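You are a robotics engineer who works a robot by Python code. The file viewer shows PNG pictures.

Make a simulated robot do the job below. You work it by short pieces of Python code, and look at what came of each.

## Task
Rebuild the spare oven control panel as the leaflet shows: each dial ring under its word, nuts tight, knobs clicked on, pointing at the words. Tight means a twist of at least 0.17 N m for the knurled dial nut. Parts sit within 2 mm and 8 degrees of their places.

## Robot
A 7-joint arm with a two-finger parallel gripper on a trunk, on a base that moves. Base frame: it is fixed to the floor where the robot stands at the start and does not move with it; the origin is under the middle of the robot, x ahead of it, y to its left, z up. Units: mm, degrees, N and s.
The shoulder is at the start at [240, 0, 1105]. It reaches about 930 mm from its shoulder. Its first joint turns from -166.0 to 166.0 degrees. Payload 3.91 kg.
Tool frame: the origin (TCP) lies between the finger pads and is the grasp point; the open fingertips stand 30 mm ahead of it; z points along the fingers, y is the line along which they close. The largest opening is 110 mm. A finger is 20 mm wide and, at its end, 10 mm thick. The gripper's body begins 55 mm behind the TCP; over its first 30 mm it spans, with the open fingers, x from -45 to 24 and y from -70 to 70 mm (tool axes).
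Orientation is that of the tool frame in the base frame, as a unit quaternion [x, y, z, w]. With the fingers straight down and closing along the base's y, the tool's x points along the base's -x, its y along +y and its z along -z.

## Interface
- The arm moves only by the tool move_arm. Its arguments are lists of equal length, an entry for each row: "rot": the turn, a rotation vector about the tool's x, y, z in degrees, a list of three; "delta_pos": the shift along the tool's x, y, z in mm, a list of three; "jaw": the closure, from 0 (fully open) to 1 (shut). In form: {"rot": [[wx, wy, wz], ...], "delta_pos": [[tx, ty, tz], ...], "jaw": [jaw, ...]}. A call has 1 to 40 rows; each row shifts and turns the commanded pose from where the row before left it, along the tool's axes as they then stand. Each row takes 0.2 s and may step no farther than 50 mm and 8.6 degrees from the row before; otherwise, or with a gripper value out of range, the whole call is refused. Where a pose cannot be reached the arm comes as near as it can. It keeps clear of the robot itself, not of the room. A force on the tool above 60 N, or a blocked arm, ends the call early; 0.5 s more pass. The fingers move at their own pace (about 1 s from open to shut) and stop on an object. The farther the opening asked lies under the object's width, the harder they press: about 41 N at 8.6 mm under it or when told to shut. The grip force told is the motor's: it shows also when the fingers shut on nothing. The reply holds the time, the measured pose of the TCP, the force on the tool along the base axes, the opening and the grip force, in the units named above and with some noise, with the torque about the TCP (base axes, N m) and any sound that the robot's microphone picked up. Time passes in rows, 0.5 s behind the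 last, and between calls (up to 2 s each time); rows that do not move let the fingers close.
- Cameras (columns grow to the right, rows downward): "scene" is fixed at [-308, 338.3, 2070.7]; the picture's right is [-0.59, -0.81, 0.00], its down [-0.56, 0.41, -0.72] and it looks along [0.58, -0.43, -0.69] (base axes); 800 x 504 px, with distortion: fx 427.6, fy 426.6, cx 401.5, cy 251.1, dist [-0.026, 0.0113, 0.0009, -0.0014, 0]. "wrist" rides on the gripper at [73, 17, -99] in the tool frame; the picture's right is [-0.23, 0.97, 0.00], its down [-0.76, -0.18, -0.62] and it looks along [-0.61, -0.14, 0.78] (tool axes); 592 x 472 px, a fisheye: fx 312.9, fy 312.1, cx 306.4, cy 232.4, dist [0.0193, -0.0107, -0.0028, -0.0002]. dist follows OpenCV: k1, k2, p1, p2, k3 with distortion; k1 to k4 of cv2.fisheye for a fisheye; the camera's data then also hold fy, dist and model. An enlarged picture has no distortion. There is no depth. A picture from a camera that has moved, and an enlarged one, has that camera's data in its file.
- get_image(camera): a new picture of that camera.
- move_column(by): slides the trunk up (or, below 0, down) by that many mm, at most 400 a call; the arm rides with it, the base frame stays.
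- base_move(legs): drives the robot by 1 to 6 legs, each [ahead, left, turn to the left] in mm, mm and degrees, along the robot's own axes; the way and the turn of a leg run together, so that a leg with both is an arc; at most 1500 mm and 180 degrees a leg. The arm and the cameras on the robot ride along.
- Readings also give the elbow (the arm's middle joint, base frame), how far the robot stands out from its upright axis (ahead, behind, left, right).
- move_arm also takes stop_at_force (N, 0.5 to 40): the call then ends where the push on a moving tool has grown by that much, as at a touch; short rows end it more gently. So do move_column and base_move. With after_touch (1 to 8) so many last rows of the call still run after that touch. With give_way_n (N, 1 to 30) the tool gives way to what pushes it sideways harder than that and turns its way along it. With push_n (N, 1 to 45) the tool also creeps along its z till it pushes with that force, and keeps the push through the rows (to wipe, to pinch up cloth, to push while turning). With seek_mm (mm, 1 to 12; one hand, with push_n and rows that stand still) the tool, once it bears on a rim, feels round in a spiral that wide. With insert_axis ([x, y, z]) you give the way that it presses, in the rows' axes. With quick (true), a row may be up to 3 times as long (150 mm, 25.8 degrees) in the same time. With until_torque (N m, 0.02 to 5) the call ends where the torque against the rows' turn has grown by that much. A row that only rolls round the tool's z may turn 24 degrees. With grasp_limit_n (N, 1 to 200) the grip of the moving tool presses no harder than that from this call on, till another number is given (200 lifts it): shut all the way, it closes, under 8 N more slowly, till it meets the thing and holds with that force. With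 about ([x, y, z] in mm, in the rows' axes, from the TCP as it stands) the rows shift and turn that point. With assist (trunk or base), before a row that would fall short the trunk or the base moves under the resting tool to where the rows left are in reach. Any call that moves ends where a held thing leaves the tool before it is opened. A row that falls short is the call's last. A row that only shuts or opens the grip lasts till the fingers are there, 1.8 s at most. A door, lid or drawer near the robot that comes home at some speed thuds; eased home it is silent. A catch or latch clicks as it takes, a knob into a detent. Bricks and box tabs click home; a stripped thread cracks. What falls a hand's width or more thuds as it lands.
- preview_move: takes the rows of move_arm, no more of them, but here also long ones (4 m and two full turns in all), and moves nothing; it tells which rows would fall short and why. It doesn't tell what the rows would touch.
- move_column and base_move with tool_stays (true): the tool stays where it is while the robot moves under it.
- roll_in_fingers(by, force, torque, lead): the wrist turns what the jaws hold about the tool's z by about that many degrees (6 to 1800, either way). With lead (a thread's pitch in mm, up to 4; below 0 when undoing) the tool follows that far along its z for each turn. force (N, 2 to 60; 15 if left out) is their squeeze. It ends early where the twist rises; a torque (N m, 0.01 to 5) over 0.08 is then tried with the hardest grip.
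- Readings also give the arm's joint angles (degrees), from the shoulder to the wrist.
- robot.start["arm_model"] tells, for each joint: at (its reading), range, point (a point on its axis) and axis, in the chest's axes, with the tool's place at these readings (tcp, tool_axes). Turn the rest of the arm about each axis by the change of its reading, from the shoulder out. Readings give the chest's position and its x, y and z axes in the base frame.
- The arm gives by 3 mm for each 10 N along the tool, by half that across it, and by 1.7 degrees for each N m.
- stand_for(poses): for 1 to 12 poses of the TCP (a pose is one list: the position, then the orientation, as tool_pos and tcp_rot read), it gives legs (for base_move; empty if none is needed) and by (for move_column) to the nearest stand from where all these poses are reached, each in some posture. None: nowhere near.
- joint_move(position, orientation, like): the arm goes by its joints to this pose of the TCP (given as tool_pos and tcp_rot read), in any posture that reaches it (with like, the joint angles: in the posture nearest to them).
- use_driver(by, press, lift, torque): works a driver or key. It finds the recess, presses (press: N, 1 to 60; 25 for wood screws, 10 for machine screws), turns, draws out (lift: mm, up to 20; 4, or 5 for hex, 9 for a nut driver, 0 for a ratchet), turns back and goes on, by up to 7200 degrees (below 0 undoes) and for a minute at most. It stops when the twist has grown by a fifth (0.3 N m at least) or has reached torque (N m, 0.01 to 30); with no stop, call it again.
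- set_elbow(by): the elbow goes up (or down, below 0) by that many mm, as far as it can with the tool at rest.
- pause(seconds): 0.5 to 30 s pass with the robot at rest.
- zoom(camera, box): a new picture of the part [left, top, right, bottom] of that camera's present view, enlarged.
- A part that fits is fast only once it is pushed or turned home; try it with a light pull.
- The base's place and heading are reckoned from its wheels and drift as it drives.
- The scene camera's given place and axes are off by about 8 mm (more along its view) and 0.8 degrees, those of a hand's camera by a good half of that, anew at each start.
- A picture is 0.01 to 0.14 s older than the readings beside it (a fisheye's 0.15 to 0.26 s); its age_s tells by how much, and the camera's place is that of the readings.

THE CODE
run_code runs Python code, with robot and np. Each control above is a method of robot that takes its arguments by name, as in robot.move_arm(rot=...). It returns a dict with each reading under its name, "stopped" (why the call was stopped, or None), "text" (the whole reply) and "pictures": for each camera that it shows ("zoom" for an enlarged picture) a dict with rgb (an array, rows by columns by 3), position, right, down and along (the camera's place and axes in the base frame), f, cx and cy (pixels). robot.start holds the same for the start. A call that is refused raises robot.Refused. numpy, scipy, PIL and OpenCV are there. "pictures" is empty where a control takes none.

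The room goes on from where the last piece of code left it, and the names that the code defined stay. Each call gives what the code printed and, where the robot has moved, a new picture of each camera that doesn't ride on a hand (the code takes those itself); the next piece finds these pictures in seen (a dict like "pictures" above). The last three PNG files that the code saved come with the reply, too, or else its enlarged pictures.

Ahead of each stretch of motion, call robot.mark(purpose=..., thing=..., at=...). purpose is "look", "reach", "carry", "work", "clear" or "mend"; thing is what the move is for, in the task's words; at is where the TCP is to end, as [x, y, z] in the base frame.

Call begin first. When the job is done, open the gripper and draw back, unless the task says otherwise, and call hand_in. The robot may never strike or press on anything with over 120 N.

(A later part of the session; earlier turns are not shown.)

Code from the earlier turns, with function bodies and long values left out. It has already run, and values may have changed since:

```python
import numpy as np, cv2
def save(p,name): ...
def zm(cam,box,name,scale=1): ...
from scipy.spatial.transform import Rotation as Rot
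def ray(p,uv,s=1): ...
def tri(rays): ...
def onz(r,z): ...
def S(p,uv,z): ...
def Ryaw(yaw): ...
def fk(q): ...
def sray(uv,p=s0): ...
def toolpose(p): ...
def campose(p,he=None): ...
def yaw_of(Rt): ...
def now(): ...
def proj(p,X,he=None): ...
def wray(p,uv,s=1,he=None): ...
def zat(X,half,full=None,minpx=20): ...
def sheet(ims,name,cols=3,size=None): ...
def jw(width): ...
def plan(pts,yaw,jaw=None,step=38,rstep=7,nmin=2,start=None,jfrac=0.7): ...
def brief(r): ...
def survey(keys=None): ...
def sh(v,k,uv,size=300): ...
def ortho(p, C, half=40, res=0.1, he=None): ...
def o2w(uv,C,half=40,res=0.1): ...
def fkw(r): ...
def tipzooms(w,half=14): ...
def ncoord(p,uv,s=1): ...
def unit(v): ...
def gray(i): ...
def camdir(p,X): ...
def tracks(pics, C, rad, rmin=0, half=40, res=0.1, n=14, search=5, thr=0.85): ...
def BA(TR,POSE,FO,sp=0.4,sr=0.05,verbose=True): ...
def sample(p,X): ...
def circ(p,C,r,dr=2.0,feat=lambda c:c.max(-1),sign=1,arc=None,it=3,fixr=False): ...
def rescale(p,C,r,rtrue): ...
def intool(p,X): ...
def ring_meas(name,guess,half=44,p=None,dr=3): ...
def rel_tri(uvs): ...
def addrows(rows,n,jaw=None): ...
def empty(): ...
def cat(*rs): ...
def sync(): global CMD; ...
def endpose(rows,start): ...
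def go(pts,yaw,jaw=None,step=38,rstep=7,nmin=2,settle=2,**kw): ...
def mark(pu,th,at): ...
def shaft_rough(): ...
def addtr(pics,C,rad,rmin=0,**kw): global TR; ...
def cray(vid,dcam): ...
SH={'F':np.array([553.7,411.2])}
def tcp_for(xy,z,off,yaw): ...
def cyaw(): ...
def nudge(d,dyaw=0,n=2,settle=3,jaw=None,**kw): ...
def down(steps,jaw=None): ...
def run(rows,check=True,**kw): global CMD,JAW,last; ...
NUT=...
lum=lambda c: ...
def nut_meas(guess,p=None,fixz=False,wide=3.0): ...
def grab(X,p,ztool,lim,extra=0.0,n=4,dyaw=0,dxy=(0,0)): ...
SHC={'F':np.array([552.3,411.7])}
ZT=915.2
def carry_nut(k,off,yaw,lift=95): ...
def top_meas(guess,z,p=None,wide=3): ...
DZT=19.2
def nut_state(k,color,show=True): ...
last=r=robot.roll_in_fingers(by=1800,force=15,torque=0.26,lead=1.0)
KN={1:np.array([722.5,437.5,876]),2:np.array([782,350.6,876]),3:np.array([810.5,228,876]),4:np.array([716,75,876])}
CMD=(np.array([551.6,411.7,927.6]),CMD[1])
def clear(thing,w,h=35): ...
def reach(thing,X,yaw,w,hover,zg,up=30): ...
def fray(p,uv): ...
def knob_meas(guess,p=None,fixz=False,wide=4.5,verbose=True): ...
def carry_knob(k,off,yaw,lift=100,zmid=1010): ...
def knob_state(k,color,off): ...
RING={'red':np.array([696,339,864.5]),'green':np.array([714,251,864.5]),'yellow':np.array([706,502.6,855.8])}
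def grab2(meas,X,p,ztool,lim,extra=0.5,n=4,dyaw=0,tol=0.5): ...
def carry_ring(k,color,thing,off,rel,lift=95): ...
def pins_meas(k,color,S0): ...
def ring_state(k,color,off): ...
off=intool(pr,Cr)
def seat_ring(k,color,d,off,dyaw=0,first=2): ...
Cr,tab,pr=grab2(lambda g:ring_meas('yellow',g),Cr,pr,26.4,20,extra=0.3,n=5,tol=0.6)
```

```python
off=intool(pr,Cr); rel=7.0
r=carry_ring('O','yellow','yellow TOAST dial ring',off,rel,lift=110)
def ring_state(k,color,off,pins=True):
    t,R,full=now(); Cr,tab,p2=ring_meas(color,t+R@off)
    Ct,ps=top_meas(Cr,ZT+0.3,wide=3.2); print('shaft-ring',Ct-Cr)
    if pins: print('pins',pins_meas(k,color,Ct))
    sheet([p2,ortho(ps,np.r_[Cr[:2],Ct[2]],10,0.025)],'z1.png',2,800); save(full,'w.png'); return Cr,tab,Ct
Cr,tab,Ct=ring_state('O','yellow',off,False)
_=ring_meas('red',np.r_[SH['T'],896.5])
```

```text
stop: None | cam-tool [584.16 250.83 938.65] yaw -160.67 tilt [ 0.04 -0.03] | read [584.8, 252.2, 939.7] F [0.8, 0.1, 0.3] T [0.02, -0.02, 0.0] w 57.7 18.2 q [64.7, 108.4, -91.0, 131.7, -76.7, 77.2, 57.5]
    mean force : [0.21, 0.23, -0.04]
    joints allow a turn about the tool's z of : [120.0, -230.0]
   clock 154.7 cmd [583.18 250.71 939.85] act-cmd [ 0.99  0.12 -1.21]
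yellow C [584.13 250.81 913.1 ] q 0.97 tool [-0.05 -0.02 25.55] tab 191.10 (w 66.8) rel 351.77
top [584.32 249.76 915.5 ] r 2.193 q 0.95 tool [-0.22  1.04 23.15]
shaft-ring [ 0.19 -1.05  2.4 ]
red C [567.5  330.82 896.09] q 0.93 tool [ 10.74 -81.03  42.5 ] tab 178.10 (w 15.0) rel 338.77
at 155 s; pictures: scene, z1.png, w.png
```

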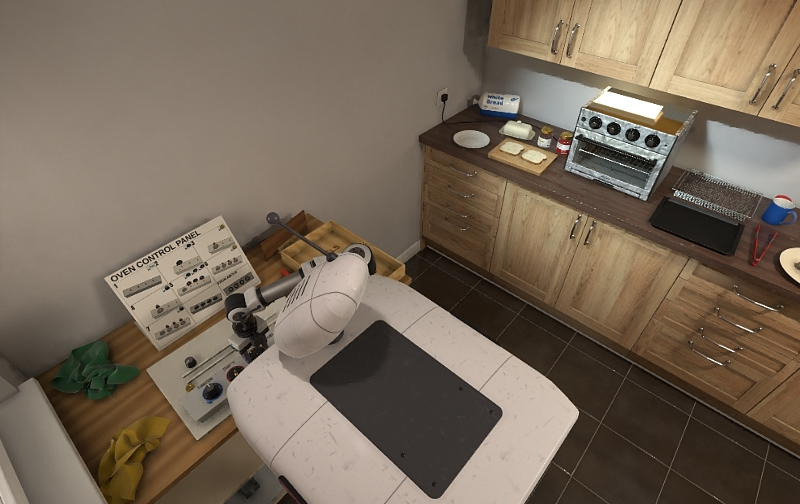

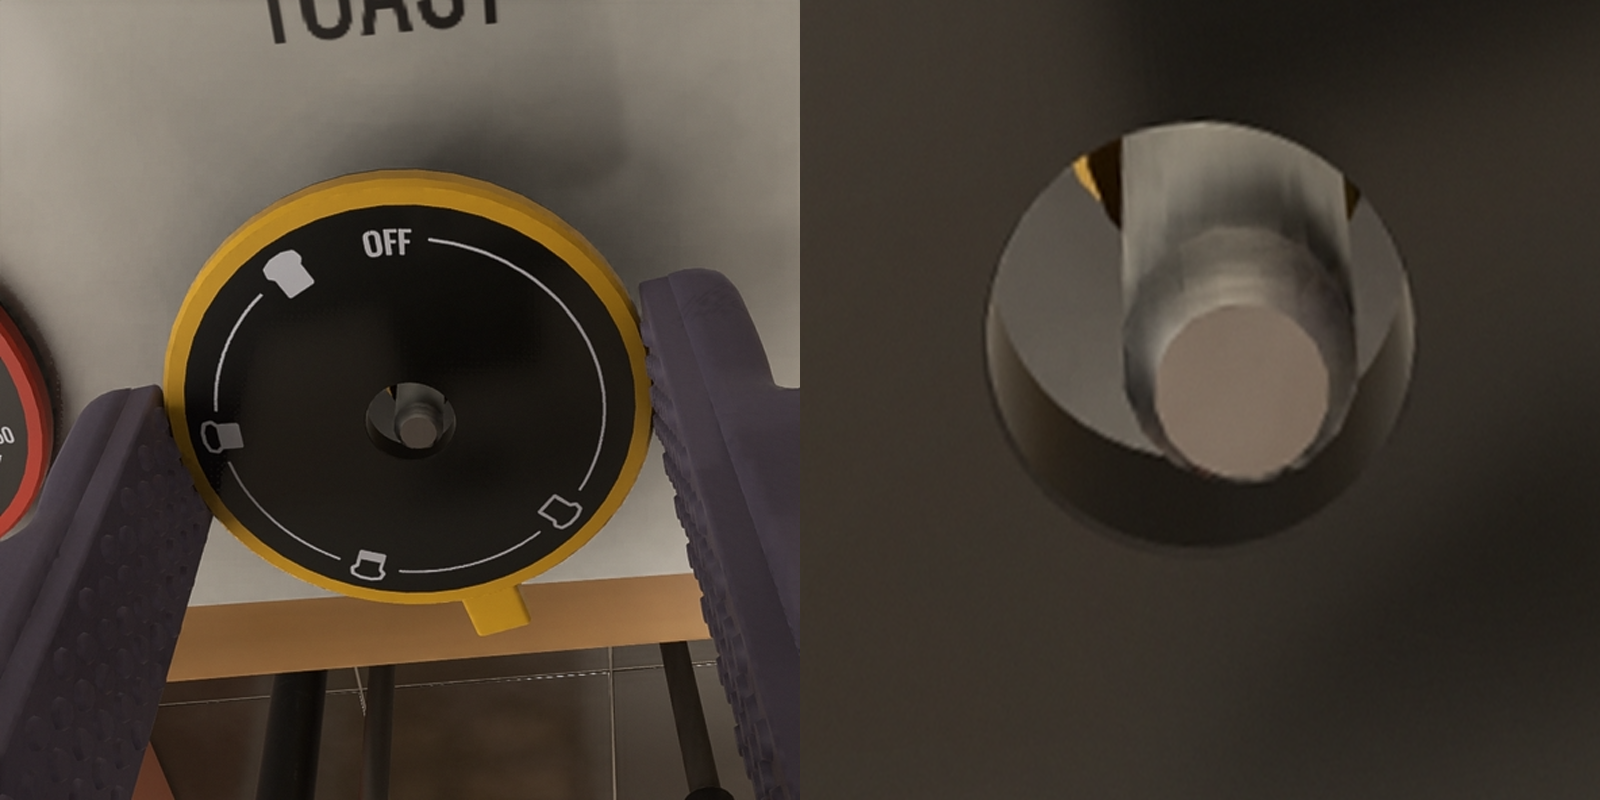

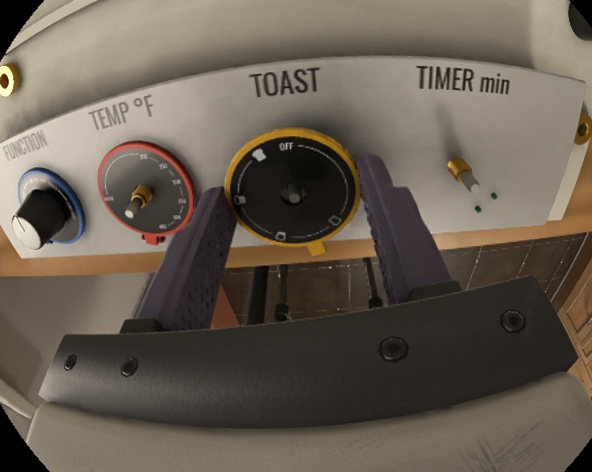

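```python
Cr,Ct=seat_ring('O','yellow',[0.15,-0.9,2.3],off,dyaw=-0.1)
```

```text
stop: stopped in row 22: the force on the tool changed by as much as was asked; the commanded pose now lies on the row's line, as far along as the tool got | cam-tool [582.97 250.21 922.15] yaw -161.18 tilt [-0.03 -0.08] | read [583.0, 248.8, 922.2] F [-0.3, -0.1, 0.0] T [-0.03, -0.01, 0.01] w 57.7 18.4 q [64.3, 107.4, -93.6, 132.2, -79.3, 75.8, 58.6]
    joints allow a turn about the tool's z of : [110.0, -230.0]
    stopped in row 22 : the force on the tool changed by as much as was asked; the commanded pose now lies on the row's line, as far along as the tool got
   clock 159.5 cmd [583.33 249.81 922.19] act-cmd [-0.36  0.4  -0.05]
yellow C [582.93 250.17 896.65] q 0.97 tool [-0.03 -0.   25.5 ] tab 206.15 (w 13.9) rel 7.33
top [583.67 250.26 915.85] r 2.200 q 0.84 tool [0.69 0.17 6.3 ]
shaft-ring [ 0.74  0.1  19.2 ]
at 160 s; pictures: scene, z1.png
```

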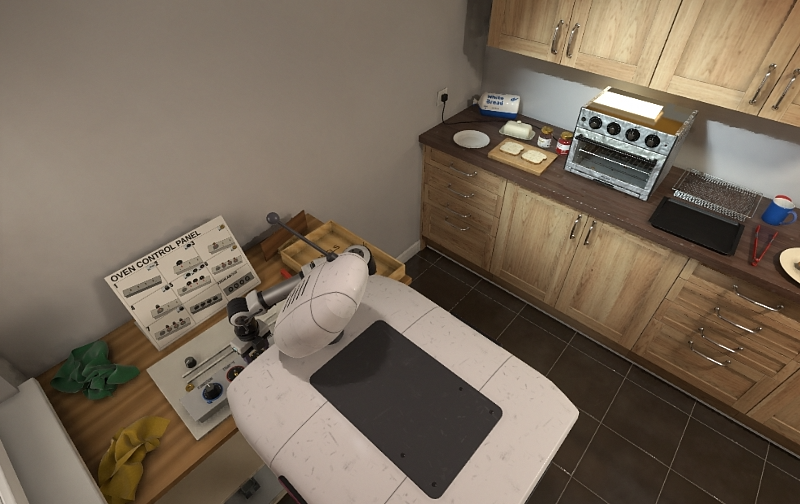

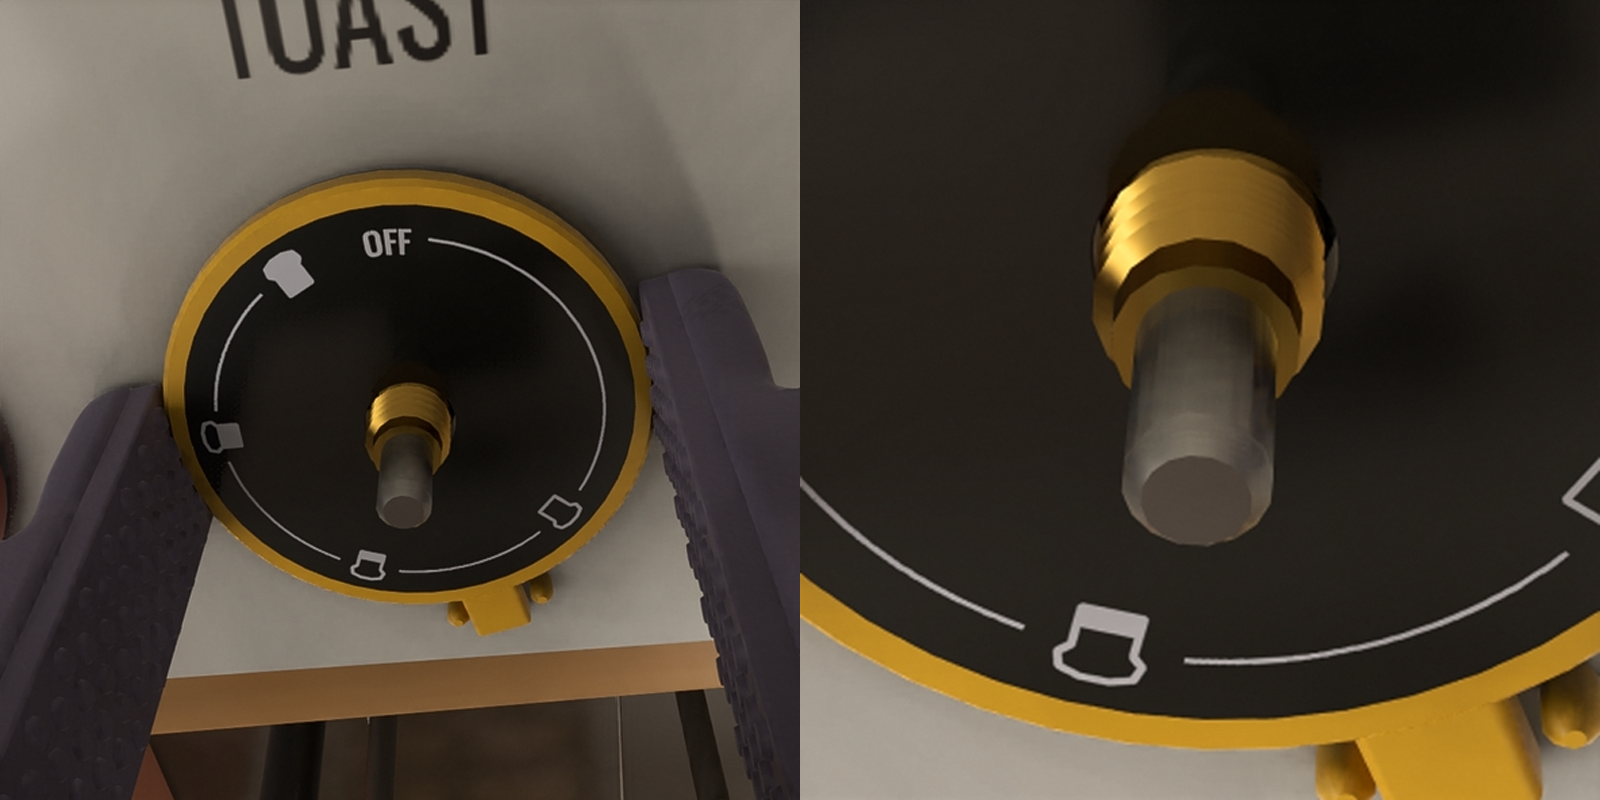

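```python
SHC['O']=np.array([583.7,249.9]); SHC['M']=np.array([599.5,169.6])
clear('yellow TOAST dial ring',67,40)
pz=zat(np.r_[SH['O'],897],46); save(pz,'z0.png')
r=reach('green TIMER dial ring',RING['green'],-146,76,39,26.3,up=20)
Cr,tab,pr=ring_meas('green',RING['green'],dr=4)
assert np.abs(intool(pr,Cr)-[0,0,39]).max()<4
Cr,tab,pr=grab2(lambda g:ring_meas('green',g),Cr,pr,26.4,20,extra=0.2,n=4,tol=0.6); save(pr,'z1.png')
```

```text
stop: None | cam-tool [586.3  250.11 961.38] yaw -161.17 tilt [ 0.1  -0.12] | read [585.8, 249.6, 962.7] F [-0.3, -0.3, 0.1] T [0.01, 0.0, 0.04] w 67.8 0.1 q [65.7, 107.9, -86.9, 131.0, -74.4, 80.6, 57.2]
    joints allow a turn about the tool's z of : [120.0, -230.0]
   clock 161.1 cmd [583.33 249.81 962.19] act-cmd [ 2.97  0.31 -0.81]
stop: None | cam-tool [716.73 253.53 904.03] yaw -146.16 tilt [-0.21 -0.14] | read [715.7, 253.3, 904.1] F [0.1, 0.8, -0.1] T [0.02, 0.0, 0.0] w 76.5 0.2 q [54.0, 100.3, -97.1, 106.5, -81.8, 80.7, 28.8]
    mean force : [-0.49, -0.26, -0.31]
    joints allow a turn about the tool's z of : [150.0, -200.0]
   clock 163.4 cmd [714.  251.  903.5] act-cmd [2.73 2.53 0.53]
green C [716.3  251.17 865.14] q 0.98 tool [-1.5   1.72 38.9 ] tab 216.25 (w 13.7) rel 2.41
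stop: None | cam-tool [715.34 249.38 891.33] yaw -146.18 tilt [-0.26 -0.24] | read [715.0, 249.7, 891.3] F [0.2, 1.0, -0.8] T [0.0, 0.0, -0.02] w 76.5 0.0 q [54.3, 99.5, -98.3, 106.8, -83.0, 79.8, 28.7]
    mean force : [0.41, 0.03, -0.29]
    joints allow a turn about the tool's z of : [150.0, -200.0]
   clock 164.8 cmd [713.72 248.73 890.8 ] act-cmd [1.62 0.65 0.53]
green C [715.54 250.23 864.98] q 0.95 tool [ 0.8  -0.62 26.34] tab 216.35 (w 13.7) rel 2.53
stop: None | cam-tool [714.86 250.14 890.91] yaw -146.04 tilt [-0.11  0.07] | read [714.9, 249.7, 890.9] F [0.1, 0.2, 0.5] T [0.0, -0.02, 0.03] w 56.4 18.1 q [54.5, 99.4, -98.3, 106.9, -83.1, 79.5, 28.7]
    mean force : [0.09, -0.19, 0.11]
    joints allow a turn about the tool's z of : [150.0, -200.0]
   clock 166.4 cmd [713.72 248.73 890.8 ] act-cmd [1.14 1.4  0.1 ]
green C [715.4  250.54 864.78] q 0.98 tool [ 0.7   0.02 26.13] tab 216.00 (w 13.6) rel 2.04
at 166 s; pictures: scene, z0.png, z1.png
```

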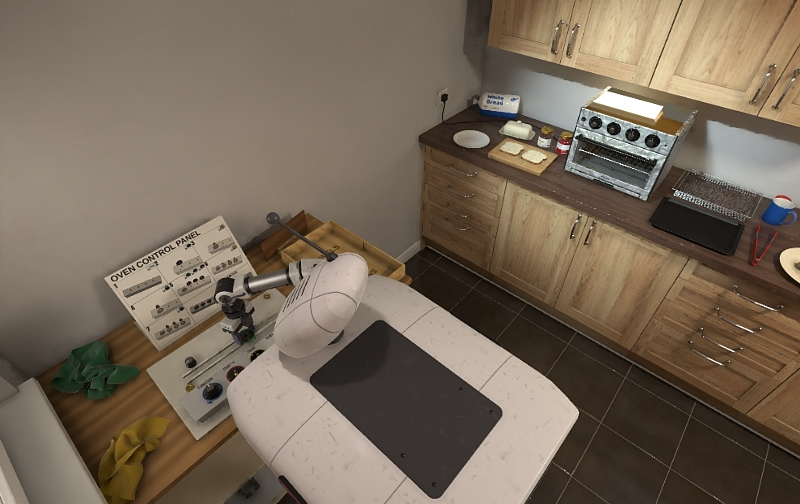

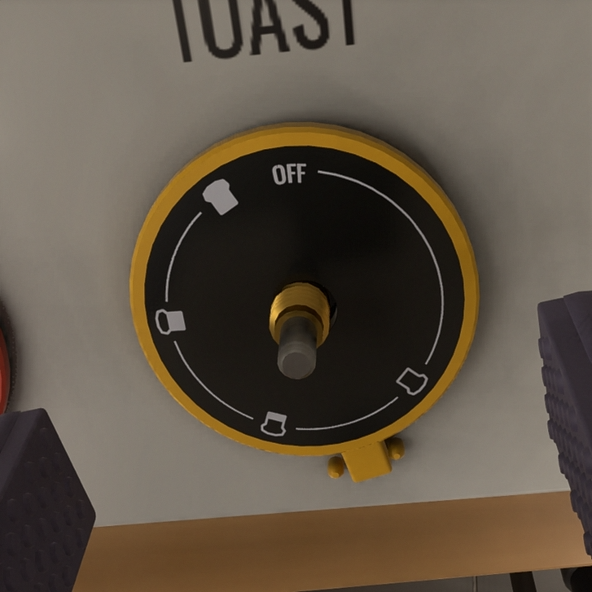

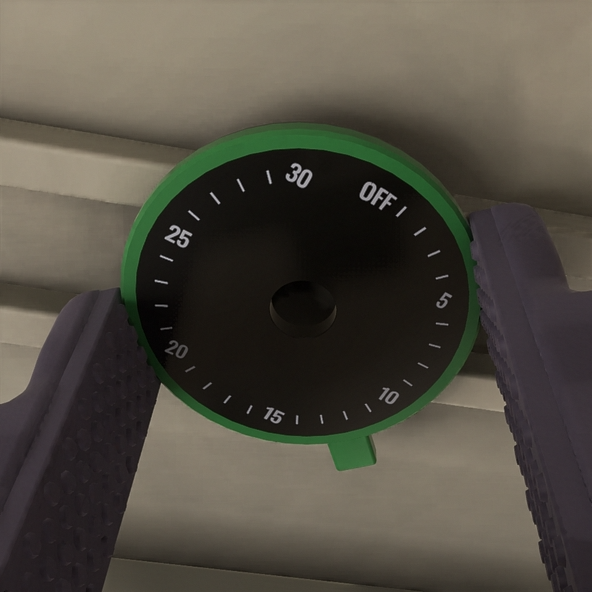

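```python
off=intool(pr,Cr); rel=2.0
print(pins_meas.__name__)
r=carry_ring('M','green','green TIMER dial ring',off,rel,lift=90)
Cr,tab,Ct=ring_state('M','green',off,False)
_=ring_meas('yellow',np.r_[SH['O'],896.5])
```

```text
pins_meas
stop: None | cam-tool [599.57 170.19 939.95] yaw -125.92 tilt [-0.02 -0.38] | read [600.4, 171.3, 940.9] F [0.2, -0.3, 0.1] T [0.02, 0.0, 0.0] w 56.4 18.2 q [77.2, 102.1, -88.2, 130.6, -79.8, 83.9, 10.4]
    mean force : [0.33, -0.2, 0.36]
    joints allow a turn about the tool's z of : [150.0, -180.0]
   clock 170.1 cmd [599.08 169.04 940.33] act-cmd [ 0.49  1.15 -0.38]
green C [600.05 170.58 913.92] q 0.97 tool [ 0.75  0.07 26.03] tab 236.15 (w 13.5) rel 2.07
top [600.11 170.61 915.5 ] r 2.200 q 0.91 tool [ 0.79  0.1  24.45]
shaft-ring [0.05 0.03 1.58]
yellow C [584.2  250.04 896.37] q 0.89 tool [ 55.9  -59.44  43.05] tab 206.75 (w 25.9) rel 332.67
at 170 s; pictures: scene, z1.png, w.png
```

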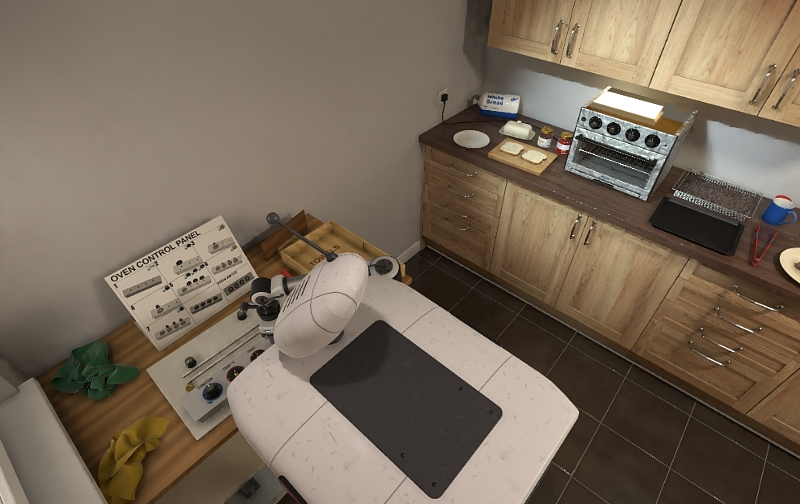

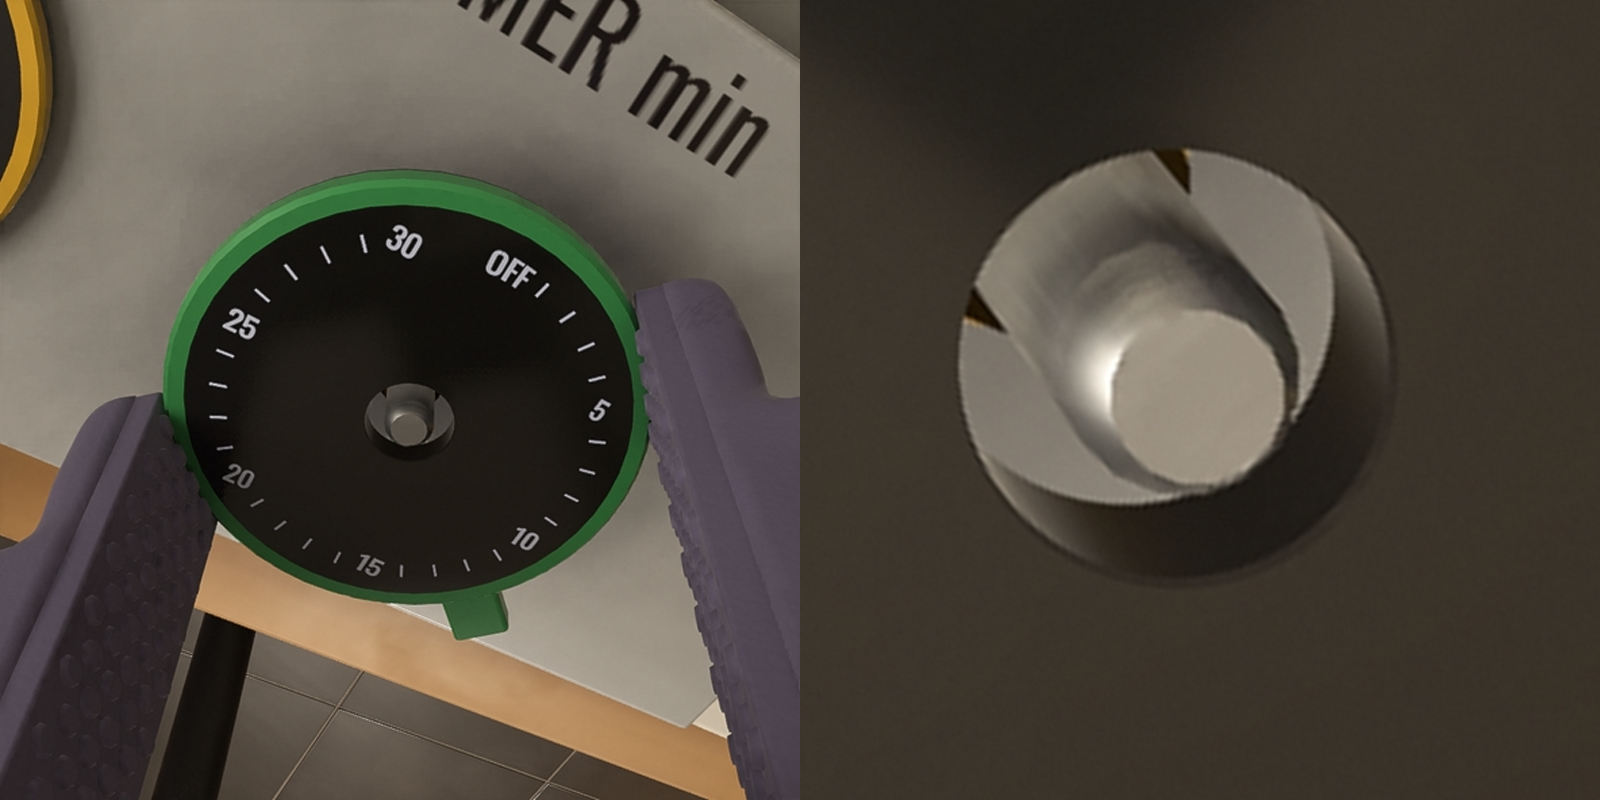

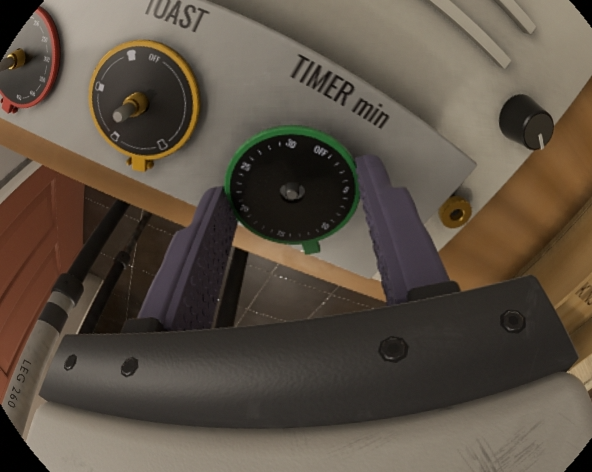

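```python
Cr,Ct=seat_ring('M','green',[0.1,0.15,1.6],off)
```

```text
stop: stopped in row 20: the force on the tool changed by as much as was asked; the commanded pose now lies on the row's line, as far along as the tool got | cam-tool [599.52 170.67 923.33] yaw -125.90 tilt [ 0.   -0.39] | read [598.9, 170.0, 922.7] F [-0.1, 0.7, 0.3] T [0.02, 0.0, -0.01] w 56.4 17.8 q [76.8, 101.0, -90.8, 130.9, -82.2, 82.6, 10.9]
    joints allow a turn about the tool's z of : [160.0, -180.0]
    stopped in row 20 : the force on the tool changed by as much as was asked; the commanded pose now lies on the row's line, as far along as the tool got
   clock 174.7 cmd [599.18 169.19 923.03] act-cmd [0.35 1.48 0.3 ]
green C [600.   171.04 897.26] q 0.98 tool [ 0.72  0.06 26.07] tab 233.55 (w 19.3) rel 359.45
top [599.81 170.59 916.46] r 2.191 q 0.87 tool [0.14 0.25 6.87]
shaft-ring [-0.19 -0.45 19.2 ]
at 175 s; pictures: scene, z1.png
```

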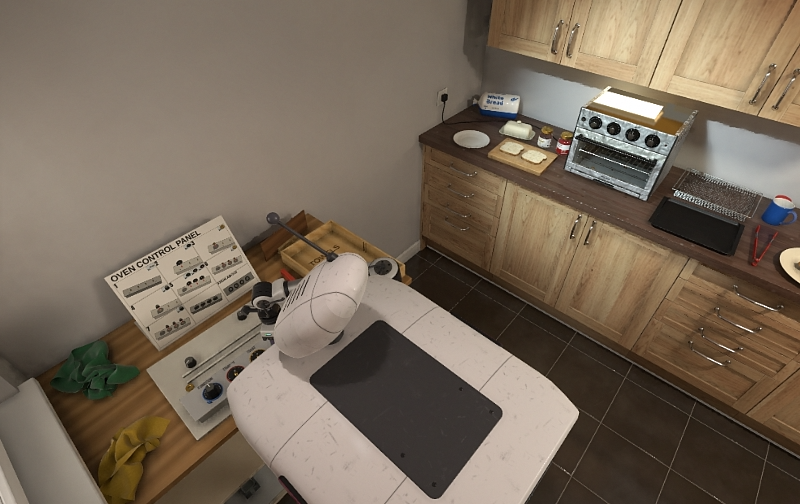

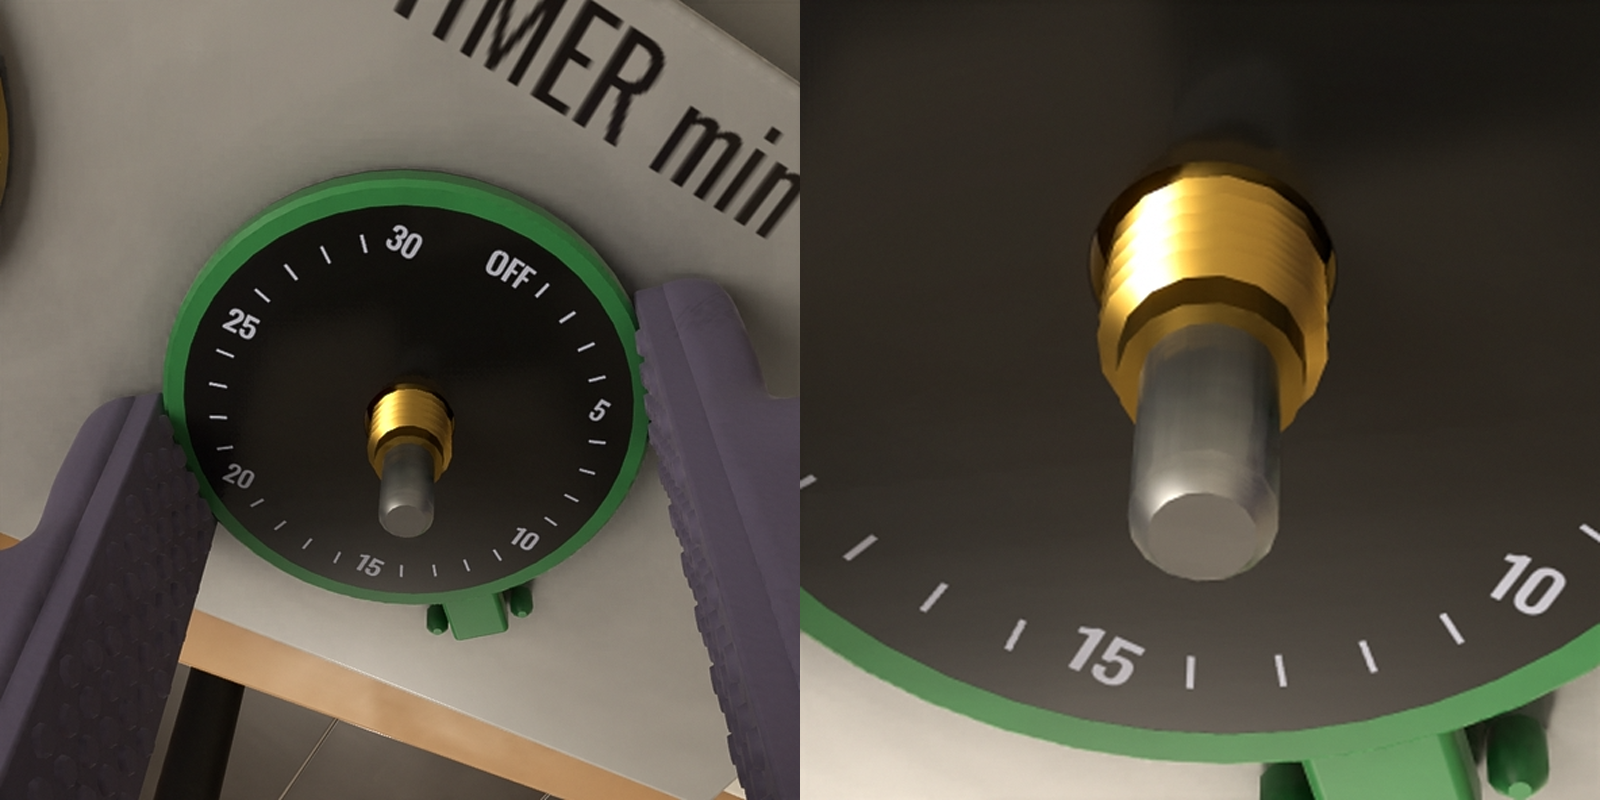

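```python
SHC['M']=np.array([599.4,169.3])
for k in NUT: NUT[k][2]=859.6
clear('green TIMER dial ring',67,40)
pz=zat(np.r_[SH['M'],897],46); save(pz,'z0.png')
r=reach('knurled dial nut',NUT['D'],-80,42,42,23.3,up=15)
Cn,pn=nut_meas(NUT['D'],wide=4); save(now()[2],'w.png'); sheet([ortho(pn,Cn,20,0.05)],'z1.png')
```

```text
stop: None | cam-tool [599.03 168.67 965.02] yaw -125.97 tilt [ 0.1  -0.37] | read [599.1, 169.2, 963.8] F [0.3, -0.4, -0.4] T [-0.03, 0.0, 0.04] w 67.4 0.2 q [77.8, 103.7, -84.8, 130.1, -76.3, 85.4, 9.7]
    joints allow a turn about the tool's z of : [100.0, -180.0]
   clock 176.1 cmd [599.18 169.19 963.03] act-cmd [-0.15 -0.52  1.99]
stop: None | cam-tool [636.2   50.47 901.24] yaw -80.23 tilt [ 0.22 -0.12] | read [636.9, 49.9, 902.0] F [0.2, -0.5, 0.0] T [-0.01, -0.03, 0.03] w 42.3 0.1 q [88.4, 94.0, -91.8, 120.9, -87.7, 86.4, -55.9]
    mean force : [0.27, 0.25, -0.03]
    joints allow a turn about the tool's z of : [230.0, -110.0]
   clock 178.8 cmd [637.2  49.8 901.6] act-cmd [-1.    0.67 -0.36]
nut [636.07  50.3  859.44] r 6.157 q 0.95 tool [-0.03 -0.31 41.8 ]
at 179 s; pictures: scene, z0.png, w.png, z1.png
```

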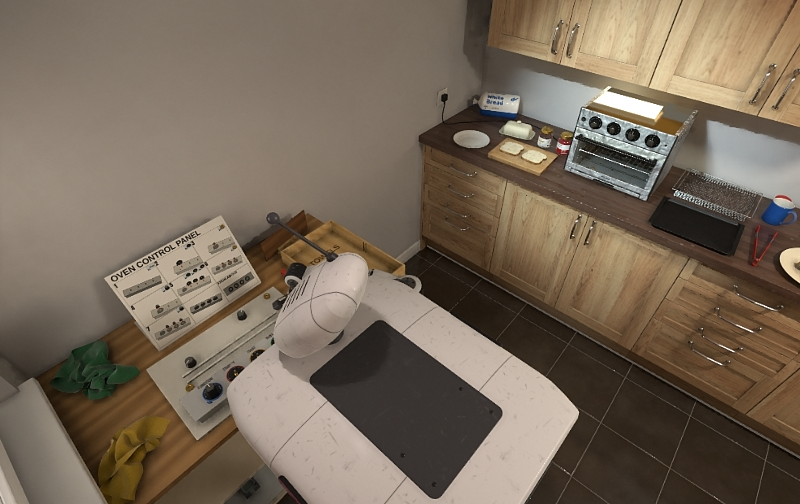

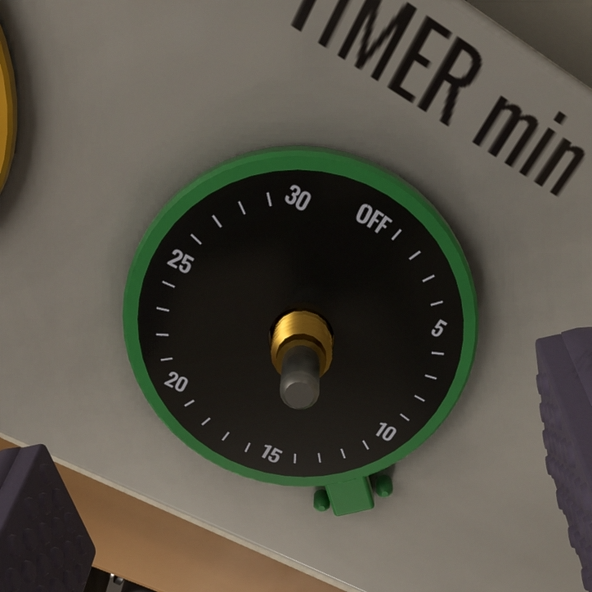

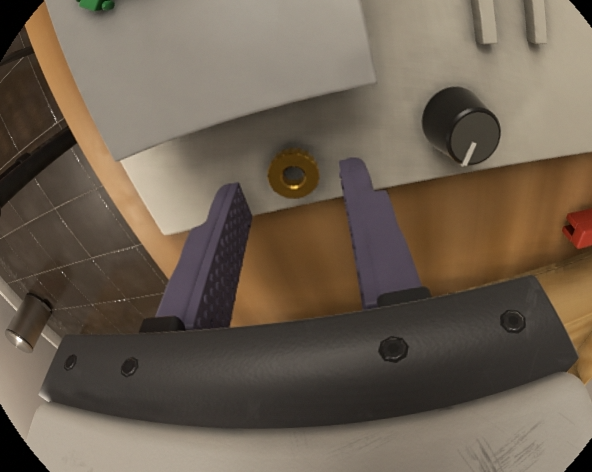

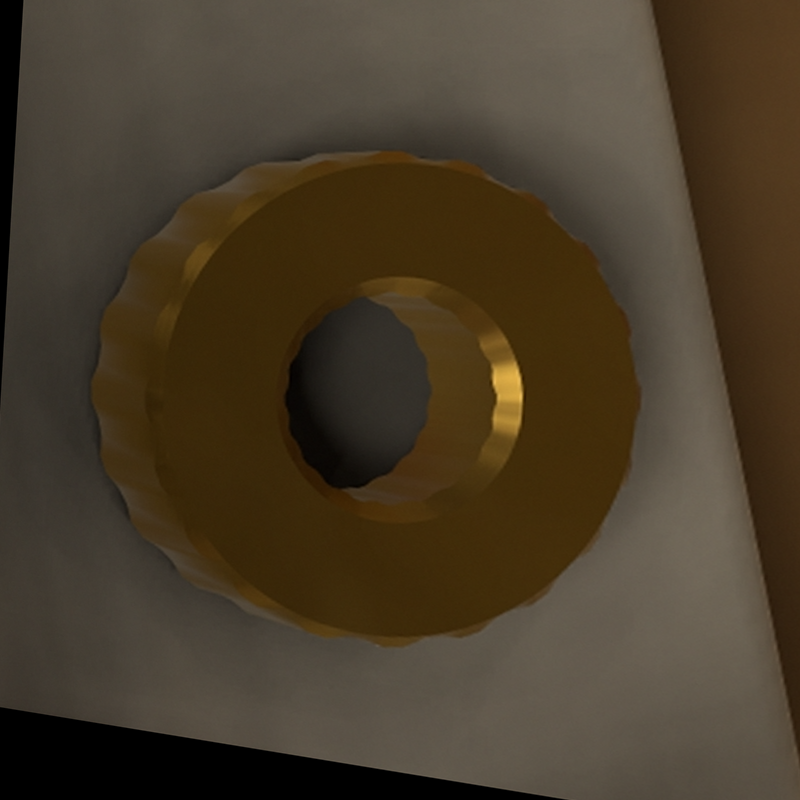

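```python
Ck4,a4,_=knob_meas(KN[4])
Cn2,pn2=grab2(lambda g:nut_meas(g),Cn,pn,23.5,20,extra=0.2,n=5,tol=0.8)
off=intool(pn2,Cn2); assert 23<last['grip_width']<25.5 and np.abs(off-[0,0,23.5]).max()<2
r=carry_nut('M',off,-80,lift=125)
def nut_stage(k,color,off):
    t,R,full=now(); Cn2,pn2=nut_meas(t+R@off,wide=1)
    Cr6,_,p6=ring_meas(color,np.r_[SH[k],896.8]); Ct,_=top_meas(Cr6,Cr6[2]+DZT,p=pn2,wide=1.5)
    print('shaft-ring',Ct-Cr6,'shaft-nut',Ct-Cn2,'nut over ring',Cn2[2]-Cr6[2])
    sheet([pn2,p6],'z1.png',2,800); return Cn2,Ct,pn2
Cn2,Ct,pn2=nut_stage('M','green',off)
```

```text
knob [714.56  75.95 875.45] r 11.663 q 0.99 tool [11.89 81.45 26.03] pointer -104.29 rel -24.06
stop: None | cam-tool [636.65  49.66 882.97] yaw -80.23 tilt [ 0.25 -0.07] | read [636.9, 49.9, 882.3] F [0.4, 0.0, 0.1] T [-0.02, 0.01, 0.01] w 42.3 0.0 q [88.3, 92.8, -94.1, 120.9, -89.9, 85.0, -55.7]
    mean force : [0.23, -0.21, -0.05]
    joints allow a turn about the tool's z of : [230.0, -110.0]
   clock 180.3 cmd [636.9   49.71 883.1 ] act-cmd [-0.25 -0.05 -0.13]
nut [637.03  49.85 859.65] r 6.175 q 0.93 tool [ 0.16  0.31 23.32]
stop: None | cam-tool [636.65  49.66 882.97] yaw -80.24 tilt [ 0.25 -0.07] | read [636.9, 49.9, 882.3] F [0.0, 0.6, 0.4] T [-0.03, 0.03, 0.03] w 23.5 20.0 q [88.3, 92.8, -94.1, 120.9, -89.9, 85.0, -55.7]
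    mean force : [-0.18, -0.18, -0.17]
    joints allow a turn about the tool's z of : [230.0, -110.0]
   clock 181.7 cmd [636.9   49.71 883.1 ] act-cmd [-0.25 -0.06 -0.13]
nut [636.78  49.41 859.44] r 6.163 q 0.96 tool [-0.22 -0.01 23.53]
stop: None | cam-tool [599.23 169.45 937.91] yaw -80.18 tilt [ 0.13 -0.01] | read [598.9, 169.8, 938.8] F [-0.3, 0.2, -1.0] T [-0.01, 0.02, 0.01] w 23.3 19.7 q [77.3, 98.8, -87.0, 130.9, -81.6, 86.5, -34.7]
    mean force : [-0.2, -0.1, -0.24]
    joints allow a turn about the tool's z of : [200.0, -130.0]
   clock 185.6 cmd [599.37 169.52 939.53] act-cmd [-0.14 -0.07 -1.62]
nut [599.36 169.23 914.38] r 6.165 q 0.94 tool [-0.22  0.03 23.53]
green C [599.93 170.24 895.65] q 0.94 tool [ 0.69  0.73 42.26] tab 245.70 (w 4.8) rel 325.88
top [599.85 170.01 914.85] r 2.193 q 1.00 tool [ 0.46  0.65 23.06]
shaft-ring [-0.08 -0.23 19.2 ] shaft-nut [0.49 0.78 0.47] nut over ring 18.726308605636405
at 186 s; pictures: scene, z1.png
```

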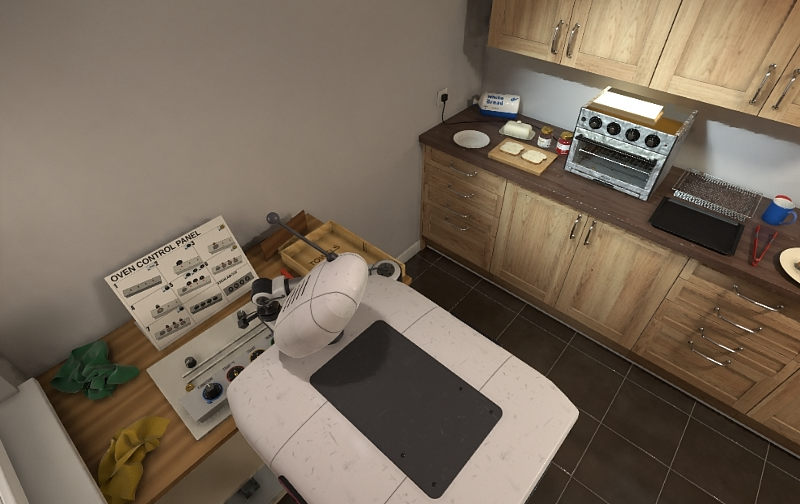

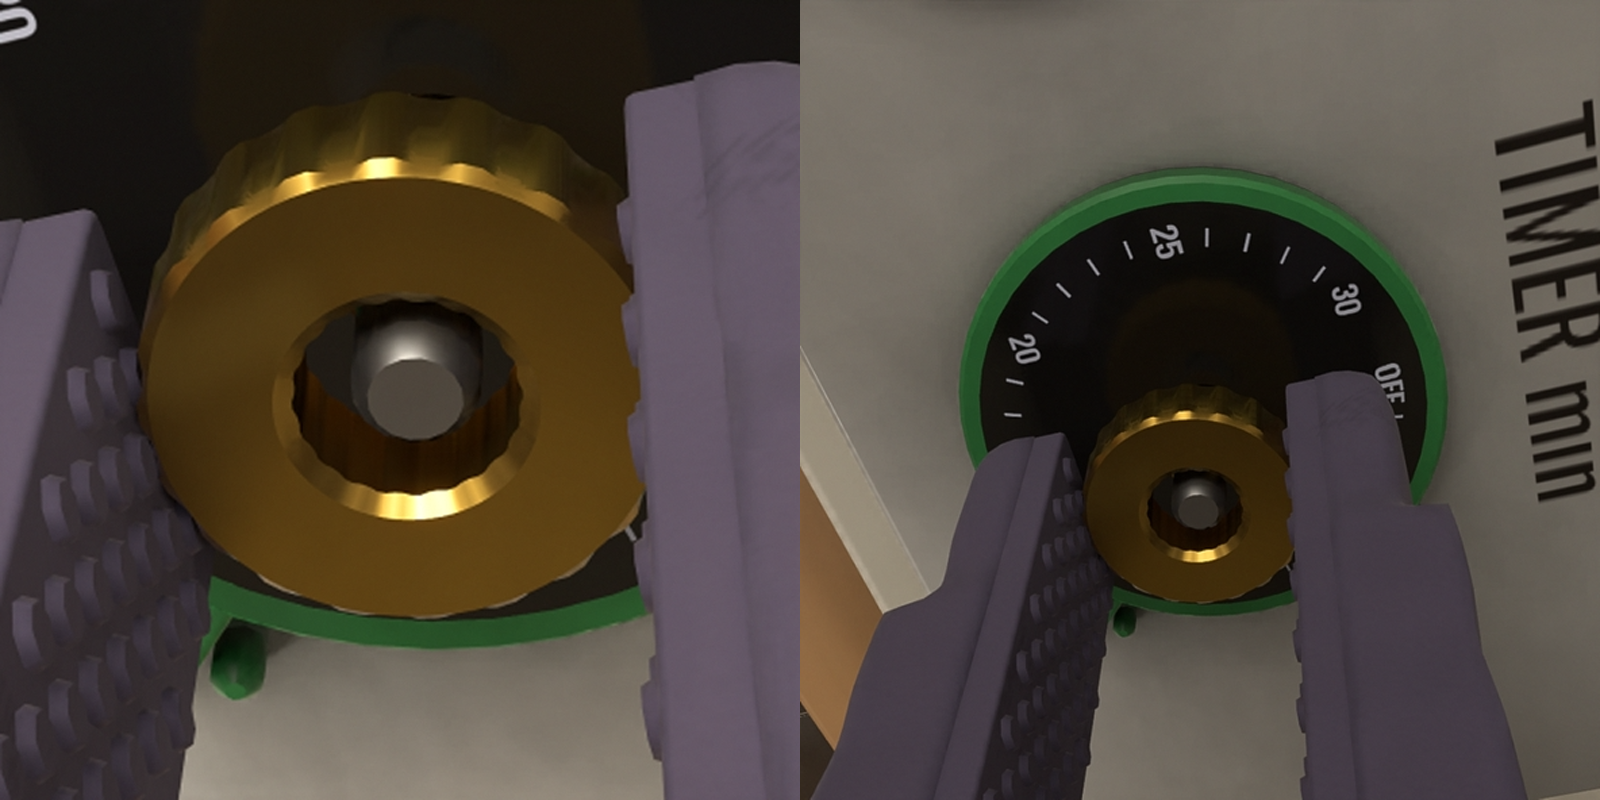

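```python
def nut_touch(k,color,d,off):
    r1=plan([CMD[0]+[d[0],d[1],-1.2]],cyaw(),nmin=2,start=CMD)
    run(cat(r1,down([0.9]*4+[0.6]*9)),stop_at_force=3)
    return nut_stage(k,color,off)
Cn2,Ct,pn2=nut_touch('M','green',(Ct-Cn2)*0.85,off)
```

```text
stop: stopped in row 10: the force on the tool changed by as much as was asked; the commanded pose now lies on the row's line, as far along as the tool got | cam-tool [601.07 169.74 931.78] yaw -80.29 tilt [ 0.24 -0.08] | read [599.0, 170.5, 932.4] F [-0.9, -1.2, -0.5] T [0.0, 0.01, 0.0] w 23.3 19.2 q [77.0, 98.4, -88.1, 130.9, -82.5, 86.0, -34.5]
    joints allow a turn about the tool's z of : [210.0, -130.0]
    stopped in row 10 : the force on the tool changed by as much as was asked; the commanded pose now lies on the row's line, as far along as the tool got
   clock 188.1 cmd [599.79 170.18 932.09] act-cmd [ 1.29 -0.44 -0.31]
nut [601.21 169.16 907.78] r 6.139 q 0.90 tool [-0.55 -0.06 24.01]
green C [601.44 169.82 896.52] q 0.97 tool [ 0.09  0.23 35.26] tab 245.75 (w 4.5) rel 326.04
top [601.33 169.66 915.72] r 2.226 q 0.88 tool [-0.09  0.17 16.06]
shaft-ring [-0.11 -0.16 19.2 ] shaft-nut [0.12 0.5  7.94] nut over ring 11.256186831156128
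at 188 s; pictures: scene, z1.png
```

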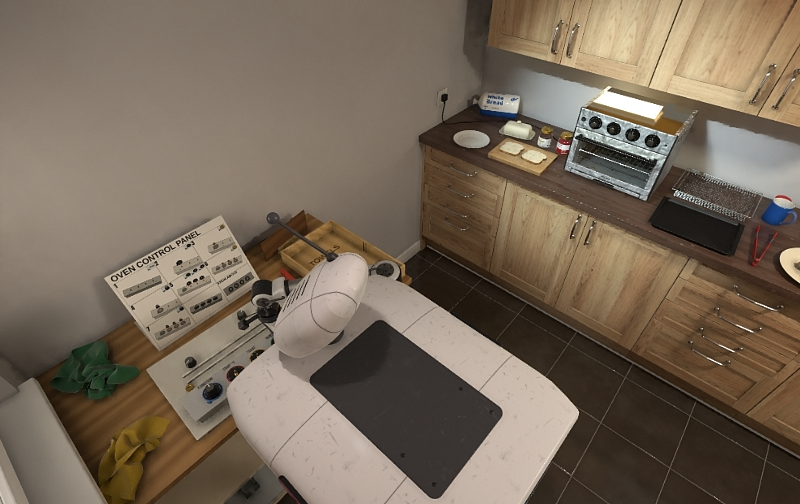

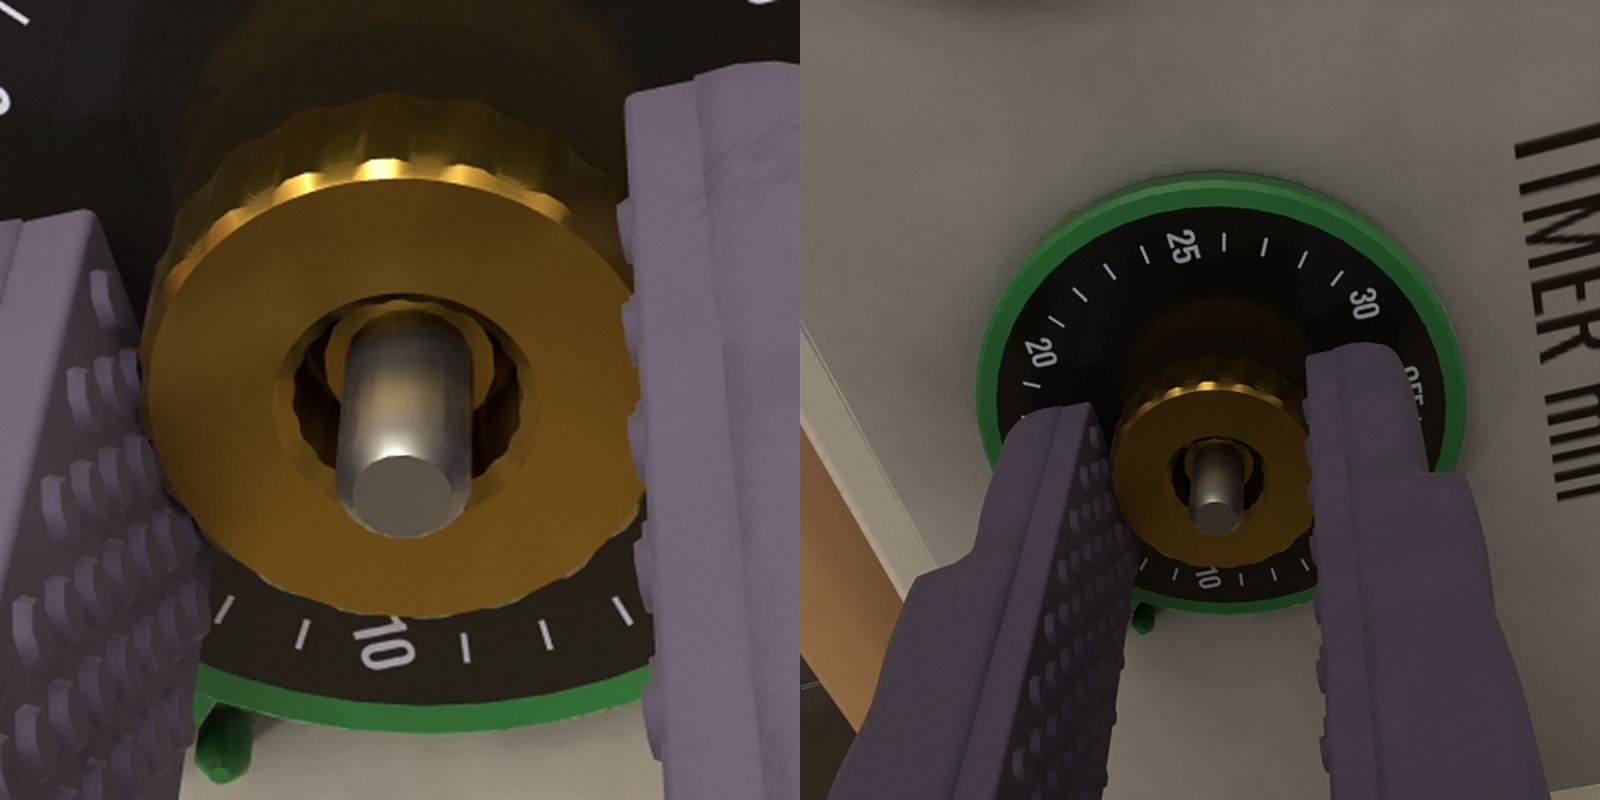

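```python
mark('work','knurled dial nut',CMD[0]-[0,0,4.3])
last=r=robot.roll_in_fingers(by=1800,force=15,torque=0.26,lead=1.2); print(r['text'])
_=nut_state('M','green')
```

```text
clock: 247.9
tool_pos: [599.7, 170.0, 928.6]
tcp_rot: [0.252, 0.968, 0.0, 0.002]
force: [-1.3, 0.5, 0.3]
mean force: [-0.15, 0.18, 0.22]
ft_torque: [0.0, 0.01, -0.01]
grip_width: 37.7
grip_force: 0.0
joint angles: [77.1, 97.1, -88.2, 131.0, -83.7, 86.7, -85.5]
elbow: [419.6, -141.3, 1149.5]
trunk travel left (down, up): [-619.0, 63.0]
robot x, y, heading: [1.0, 121.4, 11.6]
stands out: [650.0, 340.0, 340.0, 410.0]
chest position: [139.6, 148.6, 1105.2]
chest axes: [[0.9798, 0.1998, 0.0], [-0.1998, 0.9798, 0.0], [0.0, 0.0, 1.0]]
fingers rolled: 1143.0
strokes: 10
stopped: the twist at the wrist rose to the torque asked for
green C [600.6  171.59 896.61] q 0.94 tool [ 0.17  0.39 31.84] tab 226.50 (w 13.0) rel 255.60
top [600.38 171.48 915.81] r 2.172 q 0.88 tool [ 0.25  0.18 12.64]
nut [599.46 172.4  906.31] r 6.016 q 0.94 tool [ 1.53  0.53 22.14]
nut top over ring top 7.66 shaft-ring [-0.22 -0.11] nut in tool [ 0.3   0.14 24.19]
at 248 s; pictures: scene, z1.png
```

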